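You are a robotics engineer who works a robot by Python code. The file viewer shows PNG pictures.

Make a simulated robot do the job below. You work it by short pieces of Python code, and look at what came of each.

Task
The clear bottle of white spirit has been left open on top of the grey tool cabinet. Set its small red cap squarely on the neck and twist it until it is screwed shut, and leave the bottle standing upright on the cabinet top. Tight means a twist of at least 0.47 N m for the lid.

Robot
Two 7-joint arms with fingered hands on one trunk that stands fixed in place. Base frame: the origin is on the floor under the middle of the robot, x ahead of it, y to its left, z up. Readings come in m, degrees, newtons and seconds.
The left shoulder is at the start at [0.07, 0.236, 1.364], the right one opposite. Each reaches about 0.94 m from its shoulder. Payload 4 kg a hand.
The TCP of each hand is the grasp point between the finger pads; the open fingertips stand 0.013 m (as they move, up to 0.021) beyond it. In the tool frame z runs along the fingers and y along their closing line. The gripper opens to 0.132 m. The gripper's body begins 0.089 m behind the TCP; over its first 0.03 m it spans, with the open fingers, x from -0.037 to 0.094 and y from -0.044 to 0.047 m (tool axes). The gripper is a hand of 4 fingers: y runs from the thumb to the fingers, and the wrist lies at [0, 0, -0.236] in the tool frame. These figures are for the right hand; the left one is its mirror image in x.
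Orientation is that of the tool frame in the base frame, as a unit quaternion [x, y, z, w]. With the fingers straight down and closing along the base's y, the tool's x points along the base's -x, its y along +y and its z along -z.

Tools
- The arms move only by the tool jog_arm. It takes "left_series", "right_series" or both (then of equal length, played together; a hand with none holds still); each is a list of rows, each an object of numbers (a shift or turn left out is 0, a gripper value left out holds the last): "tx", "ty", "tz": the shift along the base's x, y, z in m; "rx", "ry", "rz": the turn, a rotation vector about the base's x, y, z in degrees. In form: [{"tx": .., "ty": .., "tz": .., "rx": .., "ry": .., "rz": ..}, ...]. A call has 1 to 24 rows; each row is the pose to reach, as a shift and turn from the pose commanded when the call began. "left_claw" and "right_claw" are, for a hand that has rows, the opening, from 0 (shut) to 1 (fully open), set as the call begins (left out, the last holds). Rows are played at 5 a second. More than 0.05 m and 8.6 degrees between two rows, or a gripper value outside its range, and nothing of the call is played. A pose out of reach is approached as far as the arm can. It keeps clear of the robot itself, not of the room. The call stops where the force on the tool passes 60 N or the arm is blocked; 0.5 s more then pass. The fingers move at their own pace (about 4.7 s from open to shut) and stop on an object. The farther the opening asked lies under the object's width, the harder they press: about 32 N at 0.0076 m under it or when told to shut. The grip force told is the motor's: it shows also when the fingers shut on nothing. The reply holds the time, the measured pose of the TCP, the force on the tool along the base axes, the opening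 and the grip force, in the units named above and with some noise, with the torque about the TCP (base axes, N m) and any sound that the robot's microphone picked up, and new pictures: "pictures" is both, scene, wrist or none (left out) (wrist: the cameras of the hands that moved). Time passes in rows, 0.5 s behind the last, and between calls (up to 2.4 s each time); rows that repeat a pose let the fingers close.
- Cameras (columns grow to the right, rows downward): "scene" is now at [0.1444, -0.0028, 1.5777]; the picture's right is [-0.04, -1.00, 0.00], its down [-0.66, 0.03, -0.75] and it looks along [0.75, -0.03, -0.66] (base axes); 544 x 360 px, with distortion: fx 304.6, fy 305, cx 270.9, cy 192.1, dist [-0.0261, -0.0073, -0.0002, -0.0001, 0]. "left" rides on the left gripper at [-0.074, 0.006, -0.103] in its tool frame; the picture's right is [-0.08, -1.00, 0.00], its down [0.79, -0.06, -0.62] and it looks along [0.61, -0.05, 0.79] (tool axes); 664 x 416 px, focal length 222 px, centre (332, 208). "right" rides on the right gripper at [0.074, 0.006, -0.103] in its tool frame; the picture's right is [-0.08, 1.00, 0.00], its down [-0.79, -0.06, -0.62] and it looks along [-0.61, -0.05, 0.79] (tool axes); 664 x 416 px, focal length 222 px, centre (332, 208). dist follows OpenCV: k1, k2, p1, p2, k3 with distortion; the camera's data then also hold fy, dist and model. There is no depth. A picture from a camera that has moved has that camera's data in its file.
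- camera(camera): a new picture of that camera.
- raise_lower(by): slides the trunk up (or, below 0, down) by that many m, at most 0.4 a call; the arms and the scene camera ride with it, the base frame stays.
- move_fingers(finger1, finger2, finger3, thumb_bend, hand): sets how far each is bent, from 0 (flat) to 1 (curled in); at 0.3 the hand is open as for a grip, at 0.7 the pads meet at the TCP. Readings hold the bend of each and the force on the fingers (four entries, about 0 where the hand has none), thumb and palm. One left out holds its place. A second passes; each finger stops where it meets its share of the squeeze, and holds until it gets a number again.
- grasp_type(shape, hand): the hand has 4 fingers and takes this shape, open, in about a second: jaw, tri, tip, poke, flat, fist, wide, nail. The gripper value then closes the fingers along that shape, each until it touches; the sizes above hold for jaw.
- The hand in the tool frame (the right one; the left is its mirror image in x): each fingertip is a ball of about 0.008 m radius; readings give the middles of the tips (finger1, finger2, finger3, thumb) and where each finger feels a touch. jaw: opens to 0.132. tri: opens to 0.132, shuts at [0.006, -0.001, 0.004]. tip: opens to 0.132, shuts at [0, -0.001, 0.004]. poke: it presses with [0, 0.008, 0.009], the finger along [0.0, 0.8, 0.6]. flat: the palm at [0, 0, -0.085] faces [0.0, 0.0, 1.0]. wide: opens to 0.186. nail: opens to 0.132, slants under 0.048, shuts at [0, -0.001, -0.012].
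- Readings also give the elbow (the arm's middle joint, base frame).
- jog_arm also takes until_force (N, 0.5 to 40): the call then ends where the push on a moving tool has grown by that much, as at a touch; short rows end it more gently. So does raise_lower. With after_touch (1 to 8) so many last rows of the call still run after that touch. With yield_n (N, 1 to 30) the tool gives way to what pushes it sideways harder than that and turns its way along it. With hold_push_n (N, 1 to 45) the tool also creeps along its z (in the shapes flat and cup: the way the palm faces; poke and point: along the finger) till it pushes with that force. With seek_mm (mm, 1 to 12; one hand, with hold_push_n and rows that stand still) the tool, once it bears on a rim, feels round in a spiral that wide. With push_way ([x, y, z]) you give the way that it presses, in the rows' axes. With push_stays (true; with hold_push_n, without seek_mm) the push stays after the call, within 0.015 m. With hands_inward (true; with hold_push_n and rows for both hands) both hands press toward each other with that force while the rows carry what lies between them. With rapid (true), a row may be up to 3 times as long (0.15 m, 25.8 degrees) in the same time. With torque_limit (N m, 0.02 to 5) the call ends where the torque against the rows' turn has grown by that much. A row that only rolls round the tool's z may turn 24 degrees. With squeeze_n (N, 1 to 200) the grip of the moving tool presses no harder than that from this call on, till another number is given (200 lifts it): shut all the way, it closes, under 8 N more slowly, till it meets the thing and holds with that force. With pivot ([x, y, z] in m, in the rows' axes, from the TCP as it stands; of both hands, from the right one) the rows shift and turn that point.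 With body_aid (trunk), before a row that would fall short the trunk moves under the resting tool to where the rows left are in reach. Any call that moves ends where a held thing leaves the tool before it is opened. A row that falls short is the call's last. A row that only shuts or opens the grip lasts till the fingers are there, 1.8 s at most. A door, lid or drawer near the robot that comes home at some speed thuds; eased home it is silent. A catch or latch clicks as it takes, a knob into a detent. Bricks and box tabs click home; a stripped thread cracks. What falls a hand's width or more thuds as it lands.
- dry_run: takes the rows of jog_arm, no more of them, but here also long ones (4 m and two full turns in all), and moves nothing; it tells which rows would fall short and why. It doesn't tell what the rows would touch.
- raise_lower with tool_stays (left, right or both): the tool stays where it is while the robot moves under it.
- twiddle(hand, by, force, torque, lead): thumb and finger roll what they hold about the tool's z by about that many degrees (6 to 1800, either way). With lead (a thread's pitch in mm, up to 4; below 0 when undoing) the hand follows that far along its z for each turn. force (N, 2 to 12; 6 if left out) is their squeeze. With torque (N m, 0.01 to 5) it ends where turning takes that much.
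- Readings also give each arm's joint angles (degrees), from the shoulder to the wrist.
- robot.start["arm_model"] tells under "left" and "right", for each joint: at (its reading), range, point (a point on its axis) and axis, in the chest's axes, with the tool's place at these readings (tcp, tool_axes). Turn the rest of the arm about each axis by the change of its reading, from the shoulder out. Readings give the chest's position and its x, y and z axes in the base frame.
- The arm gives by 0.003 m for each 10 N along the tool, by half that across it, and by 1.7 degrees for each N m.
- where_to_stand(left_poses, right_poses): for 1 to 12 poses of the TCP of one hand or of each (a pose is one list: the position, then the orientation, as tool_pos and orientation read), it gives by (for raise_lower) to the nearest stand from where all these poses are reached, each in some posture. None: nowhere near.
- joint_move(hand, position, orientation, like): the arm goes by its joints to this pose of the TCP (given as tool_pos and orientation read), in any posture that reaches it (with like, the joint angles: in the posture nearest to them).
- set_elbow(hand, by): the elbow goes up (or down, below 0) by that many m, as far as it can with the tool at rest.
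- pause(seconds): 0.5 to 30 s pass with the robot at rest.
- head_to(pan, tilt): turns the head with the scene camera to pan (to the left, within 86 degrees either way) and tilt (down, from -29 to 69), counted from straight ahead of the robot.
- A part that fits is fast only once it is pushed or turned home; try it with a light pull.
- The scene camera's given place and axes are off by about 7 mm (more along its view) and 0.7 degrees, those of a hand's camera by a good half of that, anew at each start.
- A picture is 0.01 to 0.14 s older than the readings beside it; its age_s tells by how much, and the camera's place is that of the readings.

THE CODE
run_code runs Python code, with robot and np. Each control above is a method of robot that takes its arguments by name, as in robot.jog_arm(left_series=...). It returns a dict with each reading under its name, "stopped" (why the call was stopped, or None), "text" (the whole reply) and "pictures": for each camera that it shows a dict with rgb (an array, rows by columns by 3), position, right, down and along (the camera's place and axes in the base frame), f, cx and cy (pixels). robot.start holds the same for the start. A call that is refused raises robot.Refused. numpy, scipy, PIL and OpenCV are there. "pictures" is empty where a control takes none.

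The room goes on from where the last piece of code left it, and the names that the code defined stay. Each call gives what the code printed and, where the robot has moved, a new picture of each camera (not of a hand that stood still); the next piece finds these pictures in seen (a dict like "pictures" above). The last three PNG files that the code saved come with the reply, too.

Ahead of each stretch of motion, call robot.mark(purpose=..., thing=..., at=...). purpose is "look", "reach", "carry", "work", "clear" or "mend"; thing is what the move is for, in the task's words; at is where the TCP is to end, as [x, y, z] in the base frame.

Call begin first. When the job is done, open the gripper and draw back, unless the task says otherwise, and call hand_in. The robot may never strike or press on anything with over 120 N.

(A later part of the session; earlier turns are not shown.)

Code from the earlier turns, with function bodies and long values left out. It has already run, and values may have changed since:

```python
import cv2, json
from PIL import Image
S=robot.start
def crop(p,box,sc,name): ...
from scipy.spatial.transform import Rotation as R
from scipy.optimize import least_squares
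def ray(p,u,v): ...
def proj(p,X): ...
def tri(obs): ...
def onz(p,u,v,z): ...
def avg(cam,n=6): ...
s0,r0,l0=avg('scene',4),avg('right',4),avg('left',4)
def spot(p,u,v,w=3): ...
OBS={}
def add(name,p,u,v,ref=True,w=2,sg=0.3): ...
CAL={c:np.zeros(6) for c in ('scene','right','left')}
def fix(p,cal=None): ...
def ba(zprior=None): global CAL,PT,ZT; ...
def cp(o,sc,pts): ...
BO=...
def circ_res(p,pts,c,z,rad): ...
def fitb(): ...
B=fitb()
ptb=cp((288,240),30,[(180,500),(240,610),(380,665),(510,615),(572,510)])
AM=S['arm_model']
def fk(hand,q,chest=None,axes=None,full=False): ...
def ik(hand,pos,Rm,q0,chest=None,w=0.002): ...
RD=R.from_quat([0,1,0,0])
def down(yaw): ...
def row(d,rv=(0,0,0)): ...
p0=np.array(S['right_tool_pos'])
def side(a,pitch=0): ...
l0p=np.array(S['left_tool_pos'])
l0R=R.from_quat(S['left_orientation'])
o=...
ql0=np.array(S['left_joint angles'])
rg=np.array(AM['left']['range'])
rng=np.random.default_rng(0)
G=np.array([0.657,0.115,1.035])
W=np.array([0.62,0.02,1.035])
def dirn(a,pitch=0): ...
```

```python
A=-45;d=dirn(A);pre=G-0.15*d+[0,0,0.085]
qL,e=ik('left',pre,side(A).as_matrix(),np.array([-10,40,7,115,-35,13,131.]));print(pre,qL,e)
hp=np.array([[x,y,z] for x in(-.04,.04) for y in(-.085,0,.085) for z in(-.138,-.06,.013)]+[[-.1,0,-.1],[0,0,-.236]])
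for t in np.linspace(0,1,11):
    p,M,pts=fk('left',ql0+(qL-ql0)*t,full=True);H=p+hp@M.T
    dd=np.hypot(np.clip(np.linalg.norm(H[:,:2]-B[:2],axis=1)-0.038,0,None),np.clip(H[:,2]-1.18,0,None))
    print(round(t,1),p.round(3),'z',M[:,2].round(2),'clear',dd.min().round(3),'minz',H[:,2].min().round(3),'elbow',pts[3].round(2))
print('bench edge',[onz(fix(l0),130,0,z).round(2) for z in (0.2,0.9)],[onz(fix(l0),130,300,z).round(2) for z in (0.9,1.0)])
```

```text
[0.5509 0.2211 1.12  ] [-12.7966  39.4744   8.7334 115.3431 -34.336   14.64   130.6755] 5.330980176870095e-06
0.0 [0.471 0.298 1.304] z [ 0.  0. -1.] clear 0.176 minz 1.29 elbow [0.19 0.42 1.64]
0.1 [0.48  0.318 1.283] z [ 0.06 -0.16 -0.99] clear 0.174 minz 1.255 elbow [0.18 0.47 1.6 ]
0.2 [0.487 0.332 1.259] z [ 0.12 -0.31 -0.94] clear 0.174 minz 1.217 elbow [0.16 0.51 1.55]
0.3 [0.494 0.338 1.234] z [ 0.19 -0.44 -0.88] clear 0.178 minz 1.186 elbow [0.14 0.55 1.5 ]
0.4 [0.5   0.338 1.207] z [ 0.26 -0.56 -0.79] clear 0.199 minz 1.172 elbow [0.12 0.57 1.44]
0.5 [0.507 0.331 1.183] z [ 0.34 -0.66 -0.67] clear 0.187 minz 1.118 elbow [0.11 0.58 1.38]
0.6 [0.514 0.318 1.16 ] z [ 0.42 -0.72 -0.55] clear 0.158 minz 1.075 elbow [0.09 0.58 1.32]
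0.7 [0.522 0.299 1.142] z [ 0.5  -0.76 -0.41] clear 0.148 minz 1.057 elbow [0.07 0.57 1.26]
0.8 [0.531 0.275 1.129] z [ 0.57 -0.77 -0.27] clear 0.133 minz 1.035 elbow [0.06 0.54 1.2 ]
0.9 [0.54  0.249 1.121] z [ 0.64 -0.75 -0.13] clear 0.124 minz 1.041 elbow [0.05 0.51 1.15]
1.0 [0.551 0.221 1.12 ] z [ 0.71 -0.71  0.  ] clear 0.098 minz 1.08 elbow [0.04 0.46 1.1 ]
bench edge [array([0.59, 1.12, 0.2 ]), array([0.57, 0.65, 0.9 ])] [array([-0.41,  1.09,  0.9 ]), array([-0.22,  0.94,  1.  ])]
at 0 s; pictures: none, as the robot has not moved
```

```python
robot.mark(purpose="reach",thing="bottle of white spirit",at=[0.66,0.112,1.035])
o=robot.joint_move(hand='left',position=[float(x) for x in pre],orientation=[float(x) for x in side(A).as_quat()],like=[float(x) for x in qL])
print(o['text'])
```

```text
time: 5.7
left_tool_pos: [0.5521, 0.222, 1.1196]
left_orientation: [0.27, 0.654, -0.269, 0.654]
left_force: [0.1, 0.1, 0.1]
left_wrist_torque: [0.0, 0.0, 0.01]
left_grip_width: 0.1318
left_finger_force: 0.1
left_shape: jaw
left_bend: [0.3, 0.3, 0.3, 0.3]
left_finger forces: [0.1, 0.0, 0.0, 0.0, 0.1, 0.0]
left_fingertips: [[-0.023, 0.0747, 0.0045], [0.0006, 0.0738, 0.0053], [0.0226, 0.0738, 0.0051], [0.0004, -0.0763, 0.0039]]
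left_joint angles: [-14.1, 46.1, 3.7, 116.1, -25.1, 15.8, 133.9]
left_elbow: [0.0417, 0.4864, 1.1238]
right_tool_pos: [0.3964, -0.1064, 1.3977]
right_orientation: [0.0, 1.0, -0.001, -0.001]
right_force: [-0.2, 0.5, -0.2]
right_wrist_torque: [-0.02, 0.01, 0.0]
right_grip_width: 0.132
right_finger_force: 0.0
right_shape: jaw
right_bend: [0.3, 0.3, 0.3, 0.3]
right_finger forces: [0.1, 0.1, 0.0, 0.0, 0.1, 0.0]
right_fingertips: [[0.023, 0.0748, 0.0054], [0.0, 0.0742, 0.0056], [-0.0225, 0.0745, 0.0051], [0.0005, -0.0749, 0.0037]]
right_joint angles: [156.7, 23.4, -111.6, 106.5, -83.7, 59.6, 74.2]
right_elbow: [0.2153, -0.3477, 1.6632]
trunk travel left (down, up): [-0.844, 0.096]
chest position: [0.0039, 0.001, 1.3636]
chest axes: [[1.0, 0.0, -0.0021], [0.0, 1.0, -0.0009], [0.0021, 0.0009, 1.0]]
head pan, tilt: [-2.4, 41.2]
at 6 s; pictures: scene, left
```

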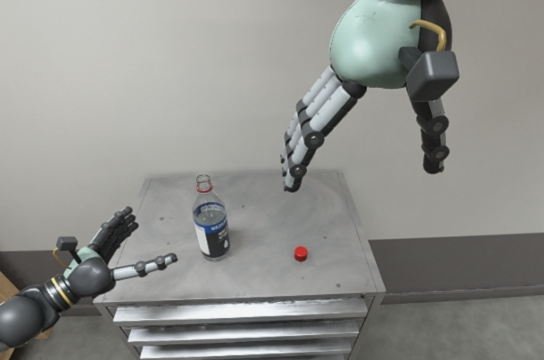

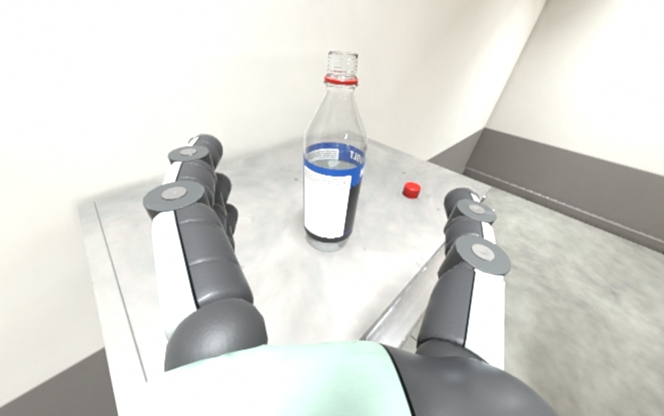

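```python
l1=avg('left',4);last=o
crop(l1,(312,40,374,100),16,'a.png')
crop(l1,(285,130,435,260),8,'b.png')
print({n:proj(fix(l1),X)[0].round(1) for n,X in PT.items()})
print(proj(fix(l1),[[B[0],B[1],B[4]],[0.6297,-0.1037,0.9577]]))
crop(l1,(398,177,426,203),30,'c.png')
```

```text
{'s1': array([402.7, 174.1]), 's2': array([437.1, 211.1]), 's3': array([294.8, 181. ]), 's5': array([464.5, 201.3]), 's6': array([332.1, 178.1]), 's7': array([364. , 251.5]), 'FL': array([151.2, 590. ]), 'FR': array([490.2, 188.4])}
[[340.8984  55.8461]
 [411.7901 187.5626]]
at 6 s; pictures: a.png, b.png, c.png
```

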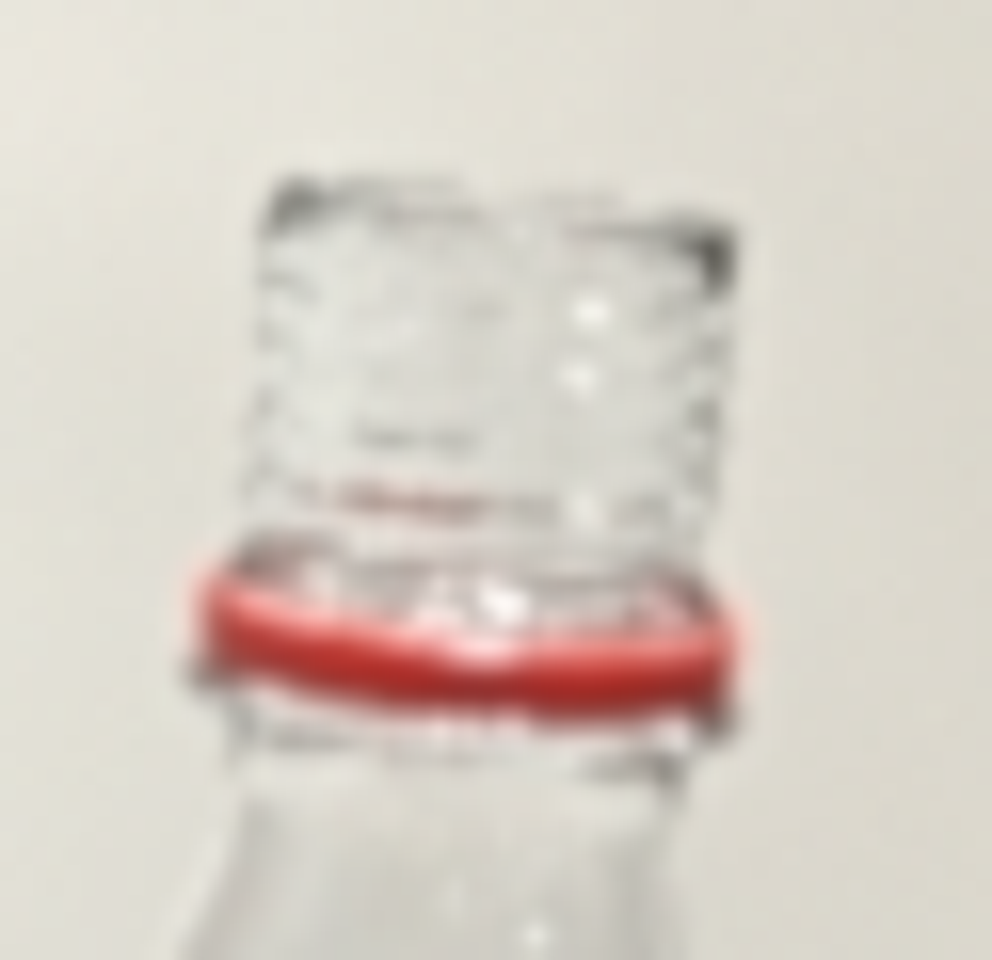

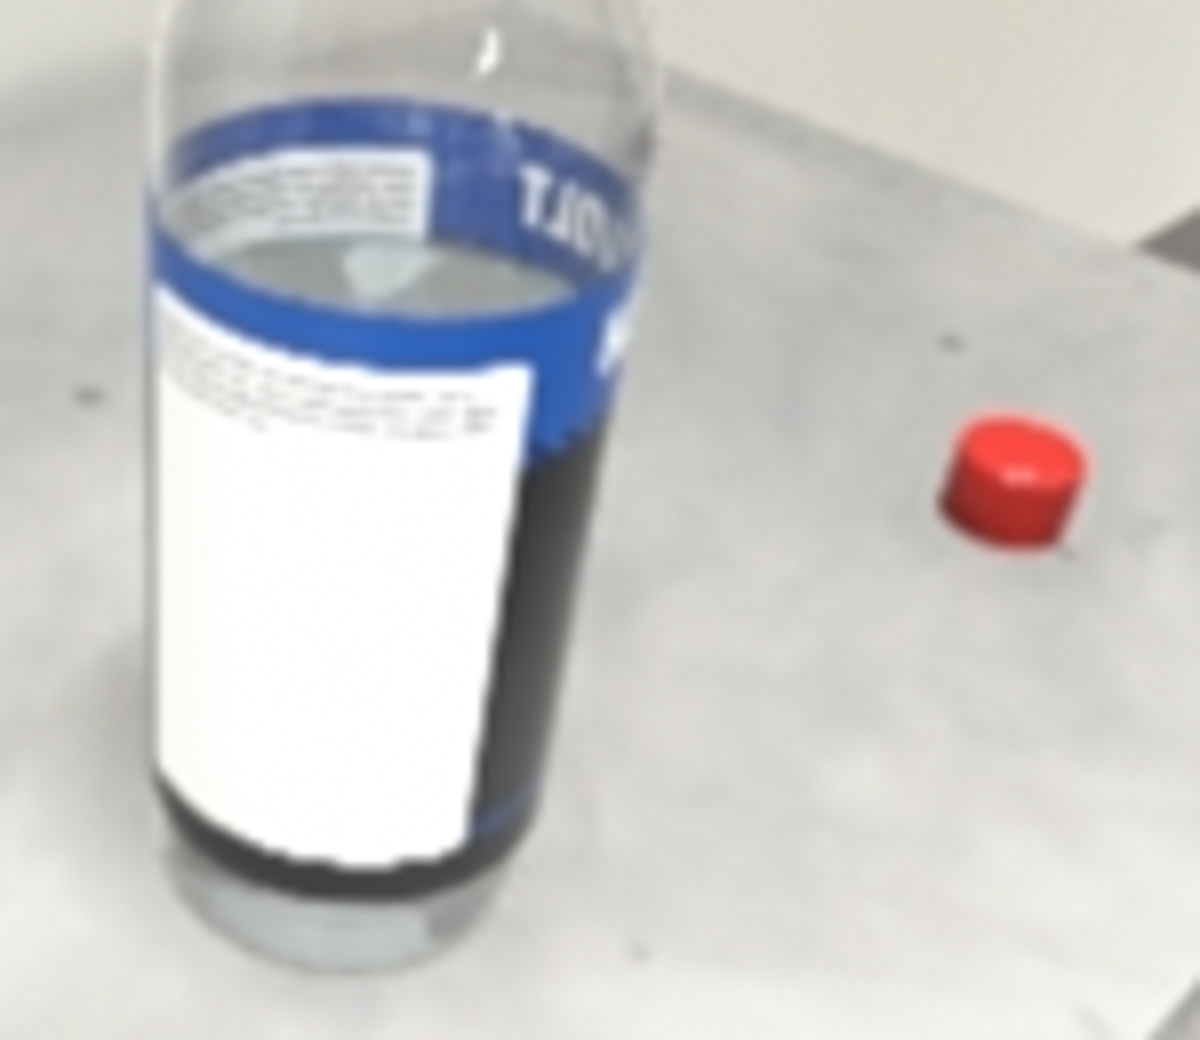

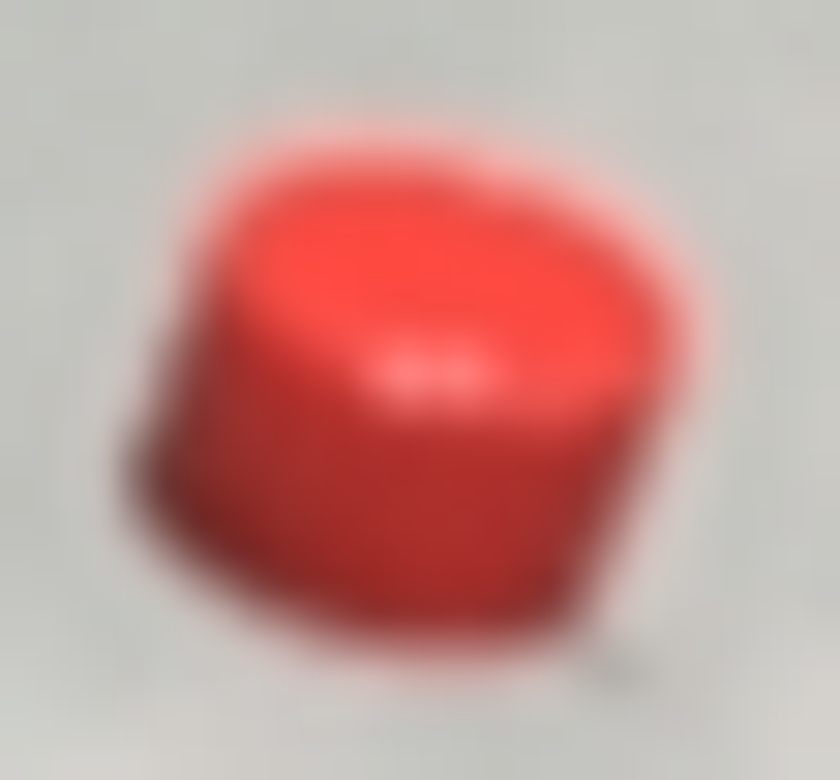

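```python
add('s1',l1,285+950/8,130+342/8);add('s3',l1,285+88/8,130+395/8);add('s7',l1,285+638/8,130+952/8);add('s2',l1,438,209.5)
ba()
BO+=[(l1,'lt',cp((285,130),8,[(370,96),(250,110),(175,148),(158,215),(220,275),(320,308),(440,321),(560,303),(625,270),(620,178),(540,132),(450,104)])),
(l1,'lb',cp((285,130),8,[(170,820),(230,872),(300,897),(380,904),(460,890),(515,850)]))]
def circ_px(p,pts,c,z,rad,n=np.array([0,0,1.])):
    t=np.linspace(0,2*np.pi,181);e1=np.cross([0,1,0],n);e1/=np.linalg.norm(e1);e2=np.cross(n,e1)
    U=proj(fix(p),np.r_[c,z]+rad*(np.outer(np.cos(t),e1)+np.outer(np.sin(t),e2)))
    a,b=U[:-1],U[1:];out=[]
    for q in pts:
        tt=np.clip(((q-a)*(b-a)).sum(1)/((b-a)**2).sum(1),0,1);D=q-(a+tt[:,None]*(b-a));i=np.argmin((D**2).sum(1))
        e=(b-a)[i];out.append(np.linalg.norm(D[i])*np.sign(e[0]*D[i][1]-e[1]*D[i][0]))
    return np.array(out)
mo=cp((312,40),16,[(503,203)])[0]
def res(x):
    dd={'lt':(x[2],x[5]),'lb':(x[3],x[5]),'mo':(x[4],x[6])}
    return np.concatenate([circ_px(p,pts,x[:2],*dd[k]) for p,k,pts in BO]+[2*(proj(fix(l1),[x[0],x[1],x[4]])[0]-mo)])
so=least_squares(res,B,x_scale=0.001);B=so.x;print(B,so.fun.round(1))
q=fix(l1)
def onplane(p,u,v,X,n):
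    o_,d_=ray(p,u,v);return o_+d_*((X-o_)@n)/(d_@n)
nn=np.r_[B[:2]-q['position'][:2],0];nn/=np.linalg.norm(nn)
for nm,pt in dict(mouthL=(270,185),mouthR=(738,228),ringtopL=(205,575),ringtopR=(737,620),ringbotL=(203,650),ringbotR=(733,692)).items():
    print(nm,onplane(q,*cp((312,40),16,[pt])[0],np.r_[B[:2],0],nn))
ptl=cp((398,177),30,[(370,148),(215,250),(520,185),(690,340),(560,430),(400,400)]);pbl=cp((398,177),30,[(120,490),(250,605),(430,662),(570,635)])
so=least_squares(lambda x:np.r_[circ_px(s0,pts0,x[:2],x[2],x[3]),circ_px(s0,ptb,x[:2],ZT,x[3]),circ_px(l1,ptl,x[:2],x[2],x[3]),circ_px(l1,pbl,x[:2],ZT,x[3])] if (pts0:=cp((288,240),30,[(385,178),(185,350),(590,350),(390,505),(250,225),(530,235)])) is not None else 0,[0.63,-0.104,0.957,0.016],x_scale=0.001);CAP=so.x;print(CAP,so.fun.round(1))
```

```text
s1 left 403.88 172.92 moved 0.13 0.17
s3 left 296.09 179.61 moved 0.09 0.24
s7 left 364.95 249.22 moved 0.2 0.22
s2 left 438.38 209.46 moved 0.38 -0.04
scene [ 1.1024 -2.9075  3.5319] [0.4283 0.1697 0.0721]
right [ 0.6243 -0.8554 -3.3718] [0.2678 0.1236 0.226 ]
left [ 0.7361  0.9772 -1.3209] [ 0.0424 -0.1364  0.0065]
ZT 0.9392220092975576 0.0019314001310625432 res [-0.3  0.2 -0.2  0.   0.  -0.3  0.1  0.  -0.  -0.1 -0.   0.1 -0.2 -0.1  0.   0.2 -0.2 -0.1 -0.2 -0.   0.1 -0.   0.   0.2 -0.1  0.1  0.1 -0.3  0.1 -0.3  0.
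  0.1  0.1  0.   0.1 -0.2  0.2  0.3 -0.1 -0.3  0.4  0.4  0.3  0.2  0.  -0.3  0.  -0.3]
{'s1': array([ 0.6868, -0.1778,  0.9392]), 's2': array([ 0.5638, -0.1011,  0.9392]), 's3': array([0.8209, 0.0487, 0.9392]), 's5': array([ 0.5392, -0.1828,  0.9392]), 's6': array([ 0.7801, -0.0251,  0.9392]), 's7': array([0.5952, 0.0909, 0.9392]), 'FL': array([0.5185, 0.3836, 0.9392]), 'FR': array([ 0.5174, -0.2911,  0.9392])}
[0.6539 0.1144 1.0785 0.9621 1.1809 0.0379 0.0141] [ 0.6  0.3 -0.4 -0.  -0.2 -0.2 -0.  -0.6 -0.4 -0.2  0.   0.5  0.4  0.6  0.3  0.1 -0.2 -0.4  0.5  0.4 -0.   0.1 -0.7 -0.2 -0.2  0.2 -0.3 -0.3 -0.2 -0.2 -0.2
 -0.1  0.5  0.1  0.1  0.1  0.2  0.1 -0.   0.   0.4 -0.  -0.7 -0.6  0.4  0.4  0.5  0.3  0.4  0.1 -0.1  0.4 -0.3 -0.3 -0.4 -0.2  0.5  0.2  0.1 -0.2]
mouthL [0.664  0.1237 1.1806]
mouthR [0.6437 0.1051 1.1806]
ringtopL [0.666  0.1255 1.1605]
ringtopR [0.6416 0.1031 1.1608]
ringbotL [0.6659 0.1254 1.1564]
ringbotR [0.6414 0.1029 1.1568]
[ 0.6278 -0.1032  0.9596  0.0168] [ 0.4  0.2 -0.  -0.1  0.1  0.2 -0.   0.1  0.2 -0.2  0.   0.1 -0.5 -0.1 -0.2  0.5  0.2 -0.1 -0.4 -0.1 -0. ]
at 6 s; pictures: none, as the robot has not moved
```

```python
CMD={'left':[pre.copy(),side(A)],'right':[np.array(S['right_tool_pos']),RD]}
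def ease(n): 
    t=np.arange(1,n+1)/n;return 0.5*t+0.5*(t*t*(3-2*t))
def bez(P_,t):
    P_=[np.array(p,float) for p in P_]
    while len(P_)>1: P_=[a+(b-a)*t for a,b in zip(P_[:-1],P_[1:])]
    return P_[0]
def show(o,hands=('left','right')):
    for ln in o['text'].split('\n'):
        k=ln.split(':')[0]
        if any(k.startswith(h) for h in ('left','right') if h not in hands) or k.startswith(('chest axes','head','trunk')) or k.endswith('elbow'): continue
        print(ln)
GL=np.r_[B[:2],1.042]+0.004*dirn(A)
YP=150
capxy=CAP[:2].copy()
over=np.r_[capxy,1.03]-down(YP).apply([0.006,0,0])
n=24
Ls=[row(bez([pre,pre+0.04*dirn(A)+[0,0,-0.078],GL-0.06*dirn(A),GL],t)-pre) for t in ease(n)]
pr=CMD['right'][0]
Rs=[row(bez([pr,[0.56,-0.13,1.33],over+[0,-0.01,0.12],over],t)-pr,(0,0,YP*t)) for t in ease(n)]
print(robot.dry_run(left_series=Ls,right_series=Rs)['text'])
```

```text
every row is in reach
left fingertips at the last pose, as now bent (base frame): [[0.713, 0.16, 1.065], [0.713, 0.16, 1.042], [0.713, 0.16, 1.019], [0.606, 0.055, 1.042]]
right fingertips at the last pose, as now bent (base frame): [[0.604, -0.177, 1.026], [0.584, -0.166, 1.026], [0.564, -0.154, 1.026], [0.658, -0.037, 1.027]]
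at 6 s; pictures: scene
```

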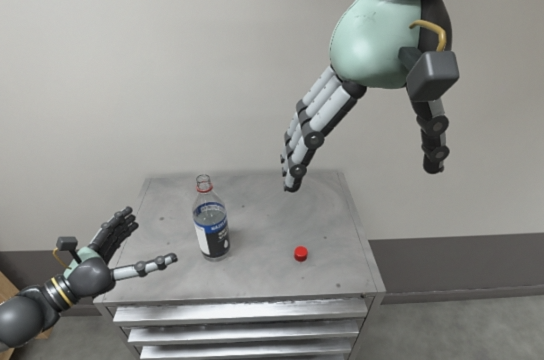

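```python
robot.mark(purpose="reach",thing="small red cap (right hand) and bottle (left hand)",at=[float(x) for x in over])
o=robot.grasp_type(shape='tri',hand='right')
o=robot.jog_arm(left_series=Ls,right_series=Rs,right_claw=0.47)
show(o);CMD['left'][0]=GL.copy();CMD['right']=[over.copy(),down(YP)]
```

```text
time: 12.6
left_tool_pos: [0.6569, 0.1111, 1.0429]
left_orientation: [0.269, 0.653, -0.269, 0.654]
left_force: [-0.5, -0.4, 0.2]
left_wrist_torque: [0.01, -0.02, 0.02]
left_grip_width: 0.1318
left_finger_force: 0.1
left_shape: jaw
left_bend: [0.3, 0.3, 0.3, 0.3]
left_finger forces: [0.0, 0.1, 0.0, 0.1, 0.0, 0.0]
left_fingertips: [[-0.023, 0.0747, 0.0045], [0.0006, 0.0738, 0.0053], [0.0226, 0.0738, 0.0051], [0.0004, -0.0763, 0.0039]]
left_joint angles: [10.0, 29.5, -18.7, 93.6, -24.9, 10.7, 119.4]
right_tool_pos: [0.6206, -0.1019, 1.0314]
right_orientation: [0.966, -0.258, -0.002, 0.002]
right_force: [0.2, -0.3, 0.3]
right_wrist_torque: [0.0, -0.01, -0.01]
right_grip_width: 0.0622
right_finger_force: 0.1
right_shape: tri
right_bend: [0.51, 0.51, 0.02, 0.51]
right_finger forces: [0.0, 0.1, 0.0, 0.0, 0.0, 0.0]
right_fingertips: [[0.0232, 0.0388, 0.0047], [0.0, 0.0387, 0.0051], [-0.0238, 0.1006, -0.011], [-0.0003, -0.0412, 0.0034]]
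right_joint angles: [107.9, 10.4, -127.9, 75.0, -60.6, 25.5, -84.7]
left joints allow a turn about the tool's z of: [330.0, -80.0]
right joints allow a turn about the tool's z of: [270.0, -100.0]
chest position: [0.0046, 0.0011, 1.3633]
at 13 s; pictures: scene, right, left
```

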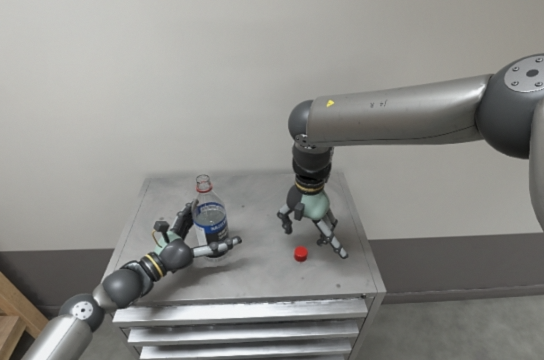

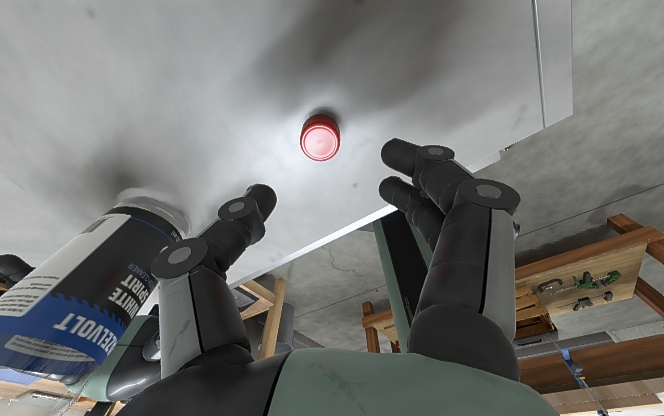

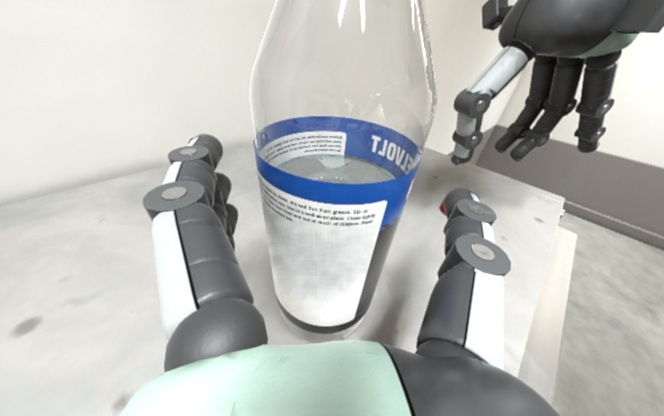

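```python
last=o
r2,l2,s2=avg('right',4),avg('left',3),avg('scene',3)
crop(r2,(290,105,352,170),15,'a.png')
crop(r2,(200,0,600,260),3,'b.png')
crop(l2,(230,90,450,350),4,'c.png')
print({n:proj(fix(r2),X)[0].round(1) for n,X in PT.items()})
print(proj(fix(r2),[CAP[:3]]))
```

```text
{'s1': array([368.4,   0.7]), 's2': array([360.5, 187.8]), 's3': array([-11.6,  34.8]), 's5': array([445.1, 165.1]), 's6': array([102.6,  19.4]), 's7': array([217.6, 243.3]), 'FL': array([151.1, 327.3]), 'FR': array([577.3, 119.5])}
[[327.0094 146.4965]]
at 13 s; pictures: a.png, b.png, c.png
```

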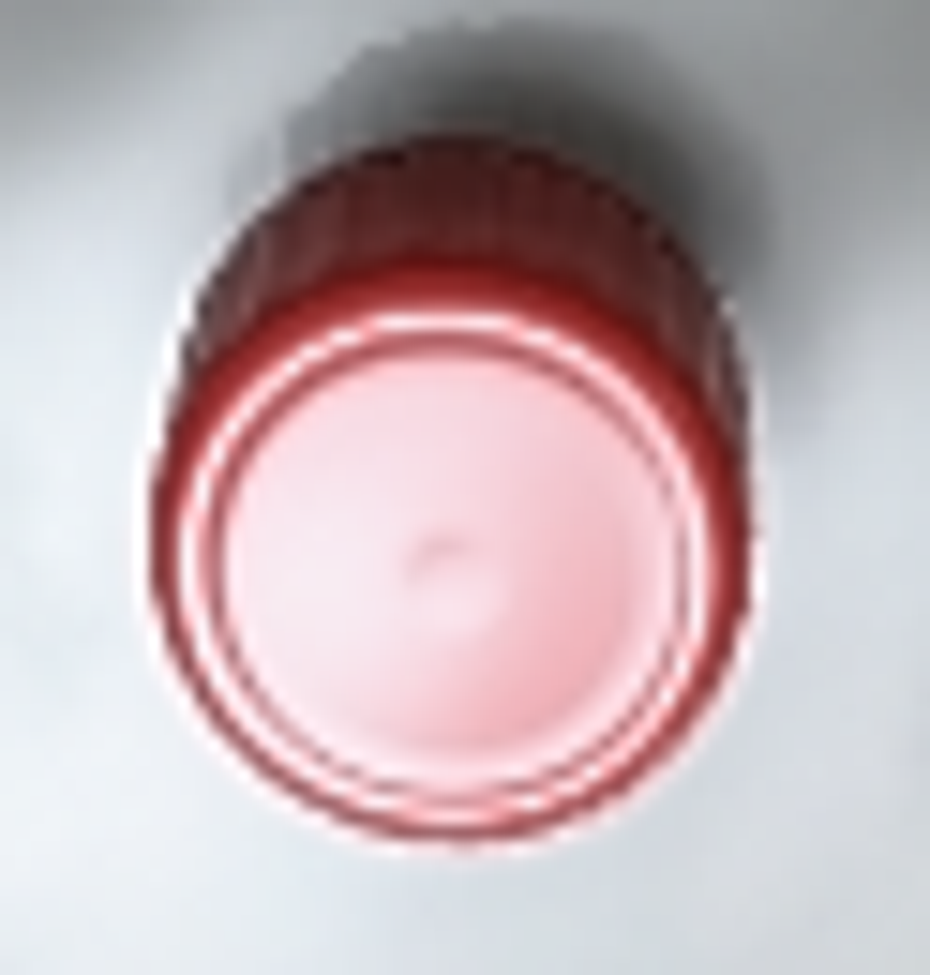

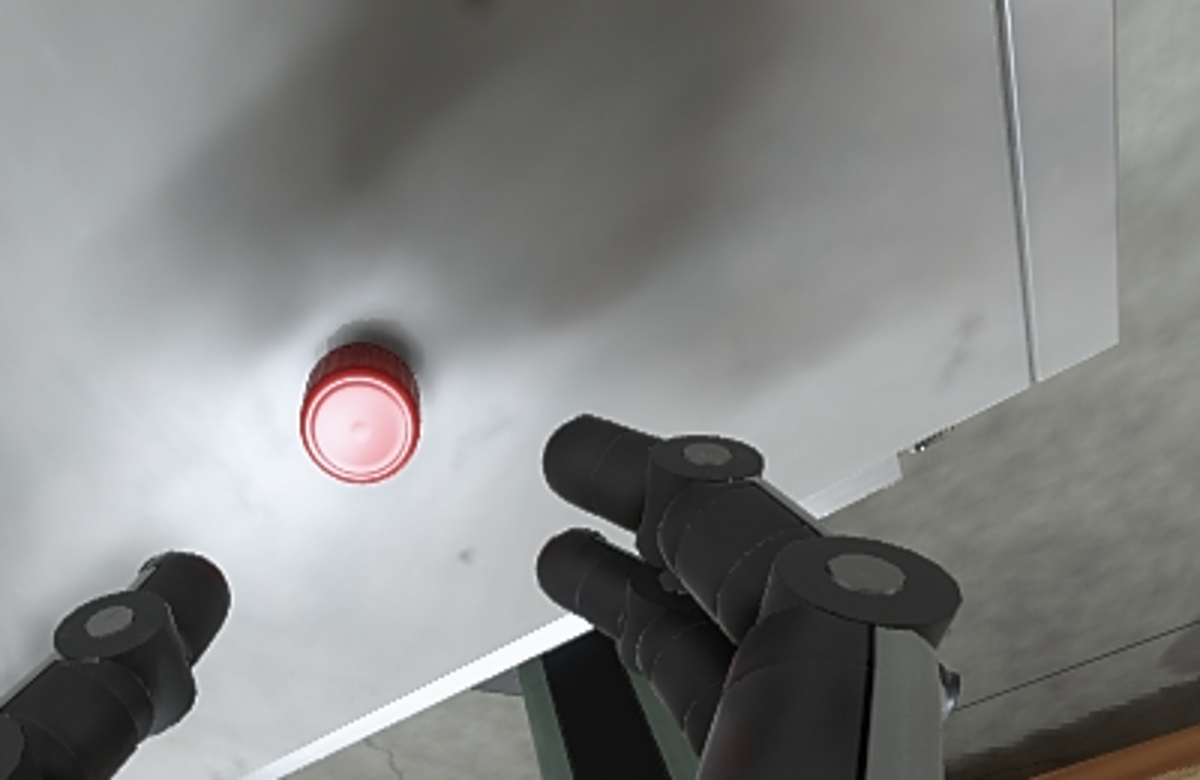

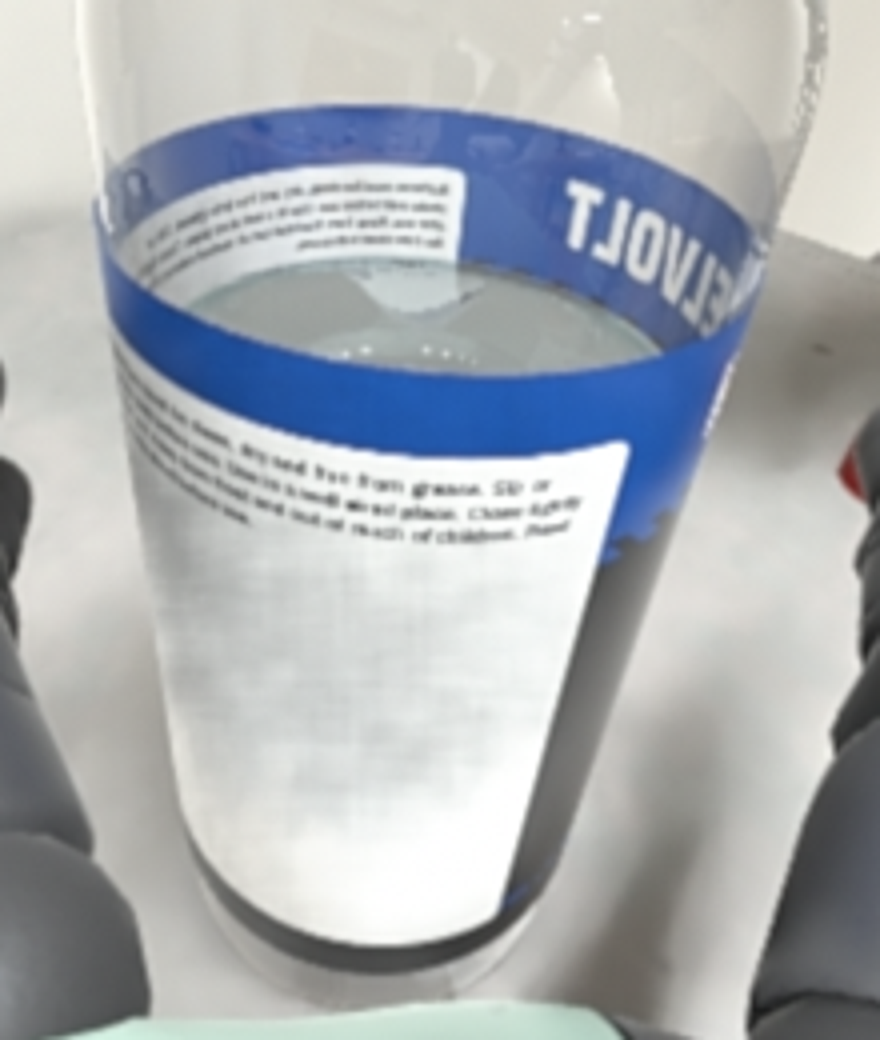

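```python
add('s2',r2,200+466/3,556/3,w=3);add('FR',r2,200+1119/3,343/3,False,sg=0.6);add('s1',l2,230+822/4,90+348/4,w=3)
OBS['s2'][-1]=OBS['s2'][-1][:3]+(0.8,);OBS['FR'][-1]=OBS['FR'][-1][:3]+(1.0,)
ba()
def tool(o,h): return np.array(o[h+'_tool_pos']),R.from_quat(o[h+'_orientation'])
def overlay(p,box,sc,curves,name):
    im=np.array(Image.fromarray(p['rgb']).crop(box).resize(((box[2]-box[0])*sc,(box[3]-box[1])*sc),Image.BICUBIC))
    for U,col in curves:
        cv2.polylines(im,[np.round(((np.array(U)-box[:2])*sc-0.5)*16).astype(np.int32)],True,col,1,cv2.LINE_AA,4)
    Image.fromarray(im).save(name)
def circ(c,rad,n=(0,0,1)):
    n=np.array(n,float);n/=np.linalg.norm(n);e1=np.cross([0.1,1,0.03],n);e1/=np.linalg.norm(e1);e2=np.cross(n,e1);t=np.linspace(0,2*np.pi,73)
    return np.array(c)+rad*(np.outer(np.cos(t),e1)+np.outer(np.sin(t),e2))
for h,p,box,nm in (('right',r2,(230,120,440,230),'a.png'),('left',l2,(170,110,500,240),'b.png')):
    tp,tR=tool(last,h);cs=[]
    for t in last[h+'_fingertips']:
        X=tp+tR.apply(t)
        cs+=[(proj(p,circ(X,0.008,X-p['position'])),(255,255,0)),(proj(fix(p),circ(X,0.008,X-p['position'])),(0,255,0))]
    overlay(p,box,6 if h=='right' else 4,cs,nm)
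cc=cp((290,105),15,[(451,577)])[0]
print('cap raw',onz(r2,*cc,0.9596),'cal',onz(fix(r2),*cc,0.9596))
print(tri([(fix(r2),*cc),(fix(l1),398+450/30,177+290/30),(fix(s0),288+388/30,240+343/30)]))
e=cp((290,105),15,[(150,530),(752,530)]);print('dia',np.linalg.norm(onz(fix(r2),*e[0],0.957)-onz(fix(r2),*e[1],0.957)))
lt2=cp((230,90),4,[(360,104),(200,126),(125,170),(108,240),(170,305),(300,357),(500,378),(650,358),(735,322),(740,215),(640,157),(500,117)])
lb2=cp((230,90),4,[(200,880),(290,955),(390,976),(480,950),(540,895)])
for cal in (0,1):
    sv=CAL['left'].copy()
    if not cal: CAL['left']=np.zeros(6)
    so=least_squares(lambda x:np.r_[circ_px(l2,lt2,x[:2],x[2],0.0379),circ_px(l2,lb2,x[:2],x[3],0.0379)],B[:4],x_scale=0.001)
    CAL['left']=sv
    tp,tR=tool(last,'left');print(so.x,so.fun.round(1),'in tool',tR.inv().apply(np.r_[so.x[:2],tp[2]]-tp))
```

```text
s2 right 355.05 185.41 moved -0.29 0.08
FR right 573.0 114.33 moved 0.0 0.0
s1 left 435.35 177.29 moved -0.15 0.29
scene [-0.945  -4.5124  2.8665] [0.4846 0.1604 0.0767]
right [ 3.4669  2.7012 -4.1676] [0.373  0.0657 0.2304]
left [-2.2343  1.7088 -2.3468] [ 0.2709 -0.0918  0.0654]
ZT 0.9406583813586932 0.001092194422968085 res [ 0.2  0.  -0.7  0.2 -0.3 -0.4 -0.2  1.7 -0.2  0.1  0.1 -0.4  0.  -0.1 -0.2 -0.5  0.5  0.2  0.2  0.4 -0.3 -0.1 -0.4  0.1 -0.1  0.1  0.1 -0.   0.2  0.1  0.1
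 -0.2  0.2 -0.2 -0.3  0.1  0.2 -0.3  0.  -0.3  0.3 -0.3 -0.1 -0.4  0.4  0.2  0.3  0.2  0.3 -0.9 -0.2  0.2  0.   0.6]
{'s1': array([ 0.6889, -0.1763,  0.9407]), 's2': array([ 0.5655, -0.0988,  0.9407]), 's3': array([0.8228, 0.0507, 0.9407]), 's5': array([ 0.5408, -0.1807,  0.9407]), 's6': array([ 0.7821, -0.023 ,  0.9407]), 's7': array([0.5969, 0.0934, 0.9407]), 'FL': array([0.5202, 0.3862, 0.9407]), 'FR': array([ 0.5199, -0.2899,  0.9407])}
cap raw [ 0.6314 -0.0974  0.9596] cal [ 0.6292 -0.1003  0.9596]
(array([ 0.6293, -0.1008,  0.9609]), [array([0.3, 0.1]), array([-0.3, -0.3]), array([-0. ,  0.3])])
dia 0.03376827067065781
[0.6559 0.1127 1.0797 0.9632] [ 0.8  0.4 -1.  -0.8  0.6  1.   0.1 -0.6 -0.1  0.5 -0.1  0.4  1.  -0.3  0.1 -0.2 -0.3] in tool [-0.      0.0004 -0.0019]
[0.6555 0.1166 1.0802 0.9655] [ 1.1  0.6 -1.  -1.1  0.5  1.1  0.4 -0.4 -0.   0.4 -0.   0.6  1.1 -0.1  0.1 -0.3 -0.8] in tool [-0.      0.0029 -0.0049]
at 13 s; pictures: a.png, b.png
```

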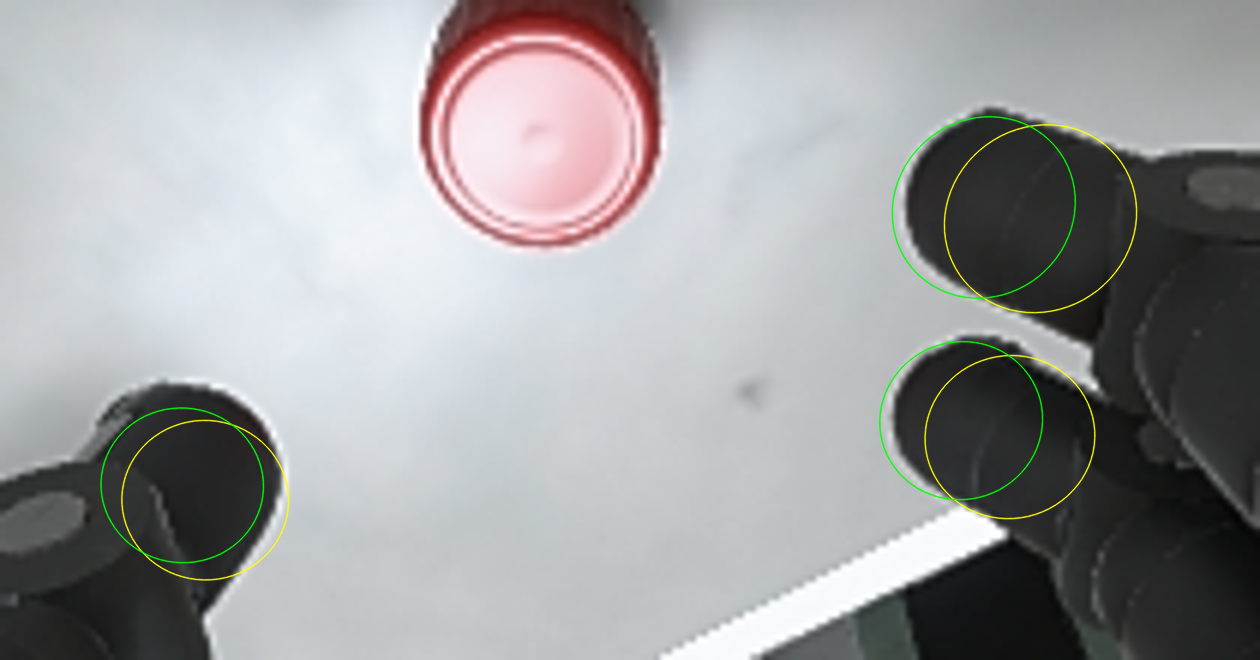

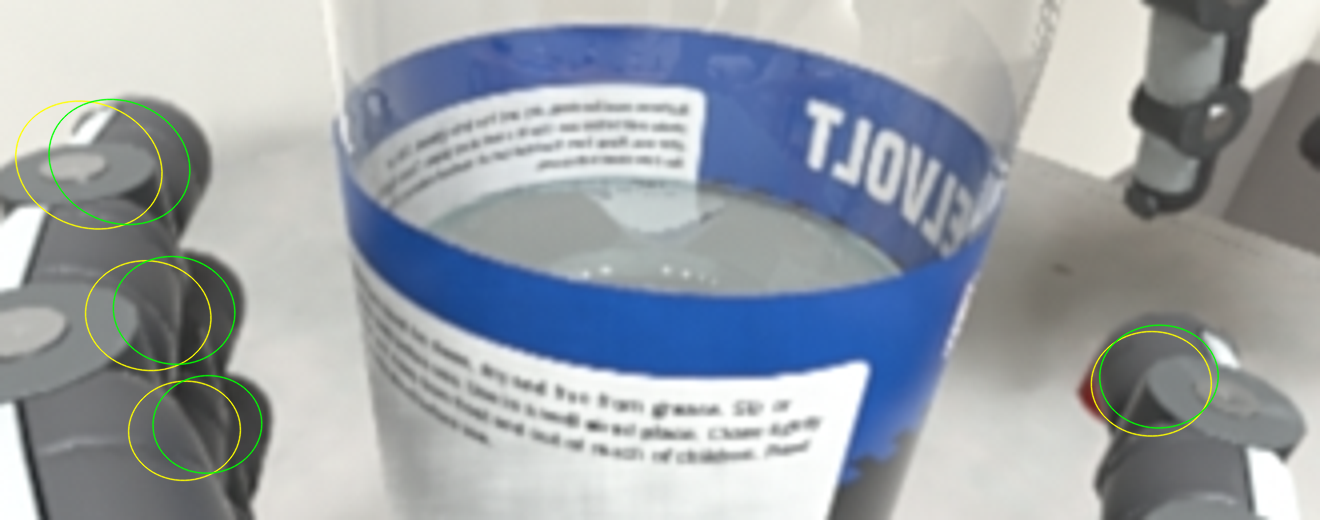

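```python
capxy=np.array([0.6296,-0.1000])
tp,tR=tool(last,'right')
GR=np.r_[capxy,0.9572]-down(YP).apply([0.0065,0,0])
err=tp-CMD['right'][0];print('err',err,GR)
tgt=GR-0.6*err
dl=side(A).apply([0,0.0025,0])
n=12
Rs=[row(bez([over,np.r_[tgt[:2],1.0],np.r_[tgt[:2],0.975],tgt],t)-over) for t in ease(n)]
Ls=[row(dl*min(1,3*t)) for t in ease(n)]
robot.mark(purpose="reach",thing="small red cap (right hand) and bottle (left hand)",at=[float(x) for x in GR])
o=robot.jog_arm(left_series=Ls,right_series=Rs,left_claw=0.0,squeeze_n=22)
show(o);CMD['left'][0]=CMD['left'][0]+dl;CMD['right'][0]=tgt.copy();last=o
```

```text
err [-0.002  -0.0017  0.0014] [ 0.624  -0.0968  0.9572]
time: 15.6
left_tool_pos: [0.6576, 0.1125, 1.0425]
left_orientation: [0.27, 0.653, -0.27, 0.654]
left_force: [-0.6, 0.0, -0.6]
left_wrist_torque: [0.0, 0.02, 0.02]
left_grip_width: 0.0721
left_finger_force: 0.0
left_shape: jaw
left_bend: [0.48, 0.48, 0.48, 0.48]
left_finger forces: [0.0, 0.0, 0.0, 0.1, 0.3, 0.0]
left_fingertips: [[-0.023, 0.0436, 0.0044], [-0.0008, 0.0439, 0.005], [0.0232, 0.0438, 0.005], [0.0002, -0.0458, 0.0035]]
left_touch: [-, -, -, [0.0, -0.0369, 0.0003]]
left_joint angles: [10.4, 29.5, -18.7, 93.0, -25.2, 11.0, 119.4]
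right_tool_pos: [0.6233, -0.0973, 0.9572]
right_orientation: [0.966, -0.258, -0.002, 0.002]
right_force: [-0.3, 0.4, -0.6]
right_wrist_torque: [-0.04, 0.0, -0.02]
right_grip_width: 0.0622
right_finger_force: 0.1
right_shape: tri
right_bend: [0.51, 0.51, 0.02, 0.51]
right_finger forces: [0.1, 0.0, 0.0, 0.0, 0.0, 0.1]
right_fingertips: [[0.0232, 0.0388, 0.0047], [0.0, 0.0387, 0.0051], [-0.0238, 0.1006, -0.011], [-0.0003, -0.0412, 0.0034]]
right_joint angles: [98.5, 8.6, -127.2, 68.9, -58.7, 20.1, -86.9]
left joints allow a turn about the tool's z of: [330.0, -80.0]
right joints allow a turn about the tool's z of: [270.0, -100.0]
chest position: [0.0052, -0.0001, 1.3639]
at 16 s; pictures: scene, right, left
```

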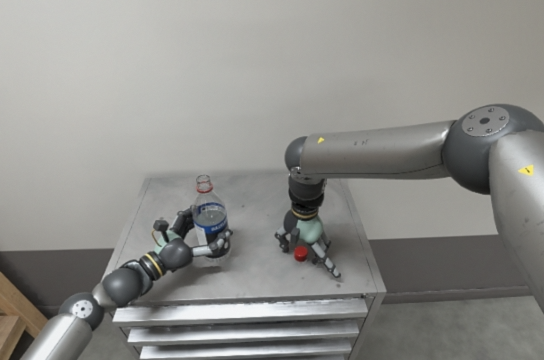

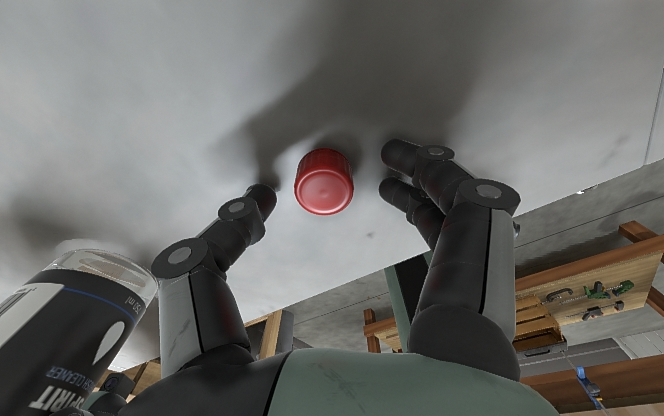

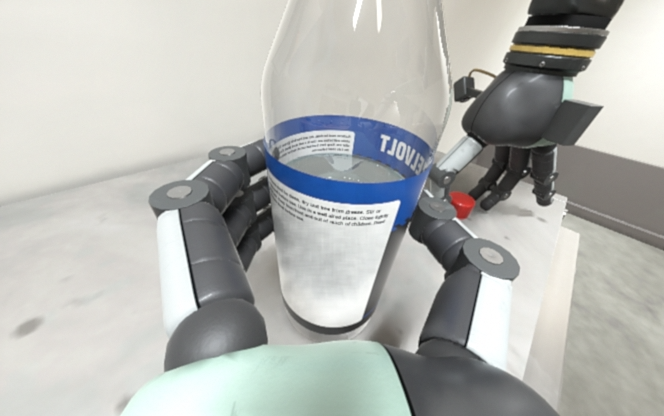

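```python
r3,l3,s3=avg('right',3),avg('left',3),avg('scene',3)
def edge_pts(p,c,r0,r1,angs,fun):
    from scipy.ndimage import map_coordinates,gaussian_filter1d
    F=fun(p['rgbf']);out=[]
    for a in np.radians(angs):
        rr=np.arange(r0,r1,0.1);u=c[0]+rr*np.cos(a);v=c[1]+rr*np.sin(a)
        g=gaussian_filter1d(map_coordinates(F,[v-0.5,u-0.5],order=1),6,order=1);i=np.argmin(g);out.append((u[i],v[i]))
    return np.array(out)
red=lambda I:(I[...,0]-I[...,1])/(I.sum(2)+30)
def sil_res(p,pts,c,n,rad=0.0167,h=0.0203,bev=0.0015):
    from scipy.spatial import ConvexHull
    n=np.array(n,float)/np.linalg.norm(n);c=np.array(c)
    U=proj(fix(p),np.r_[circ(c,rad,n),circ(c+n*(h-bev),rad,n),circ(c+n*h,rad-bev,n)])
    E=ConvexHull(U).equations;return (pts@E[:,:2].T+E[:,2]).max(1)
e3=edge_pts(r3,(324,182),22,42,np.arange(0,360,10),red);e2=edge_pts(r2,(320,138),17,30,np.arange(0,360,10),red)
so=least_squares(lambda x:np.r_[sil_res(r3,e3,x[:3],[0,0,1],x[3],x[4]),sil_res(r2,e2,x[:3]+np.r_[x[5:7],0],[0,0,1],x[3],x[4])],[0.6296,-0.1,0.9407,0.0167,0.0203,0,0],x_scale=0.001,loss='soft_l1',f_scale=0.3)
print(so.x,so.fun.std());tp,tR=tool(last,'right');print('cap bottom in tool',tR.inv().apply(so.x[:3]-tp))
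CR,CH=so.x[3:5]
overlay(r3,(240,120,440,240),6,[(proj(fix(r3),circ(so.x[:3],CR)),(0,255,0)),(proj(fix(r3),circ(so.x[:3]+[0,0,CH],CR-.0015)),(0,255,0))],'a.png')
im=np.concatenate([s2['rgb'][165:275,180:245],s3['rgb'][165:275,180:245]],1);crop(im,(0,0,130,110),9,'b.png')
print(s2['position'],s3['position'])
```

```text
[ 0.6297 -0.0987  0.9357  0.0165  0.0258 -0.0002 -0.0018] 1.2633763316872477
cap bottom in tool [ 0.0063 -0.0021  0.0214]
[ 0.1459 -0.0028  1.5775] [ 0.1462 -0.0027  1.5767]
at 16 s; pictures: a.png, b.png
```

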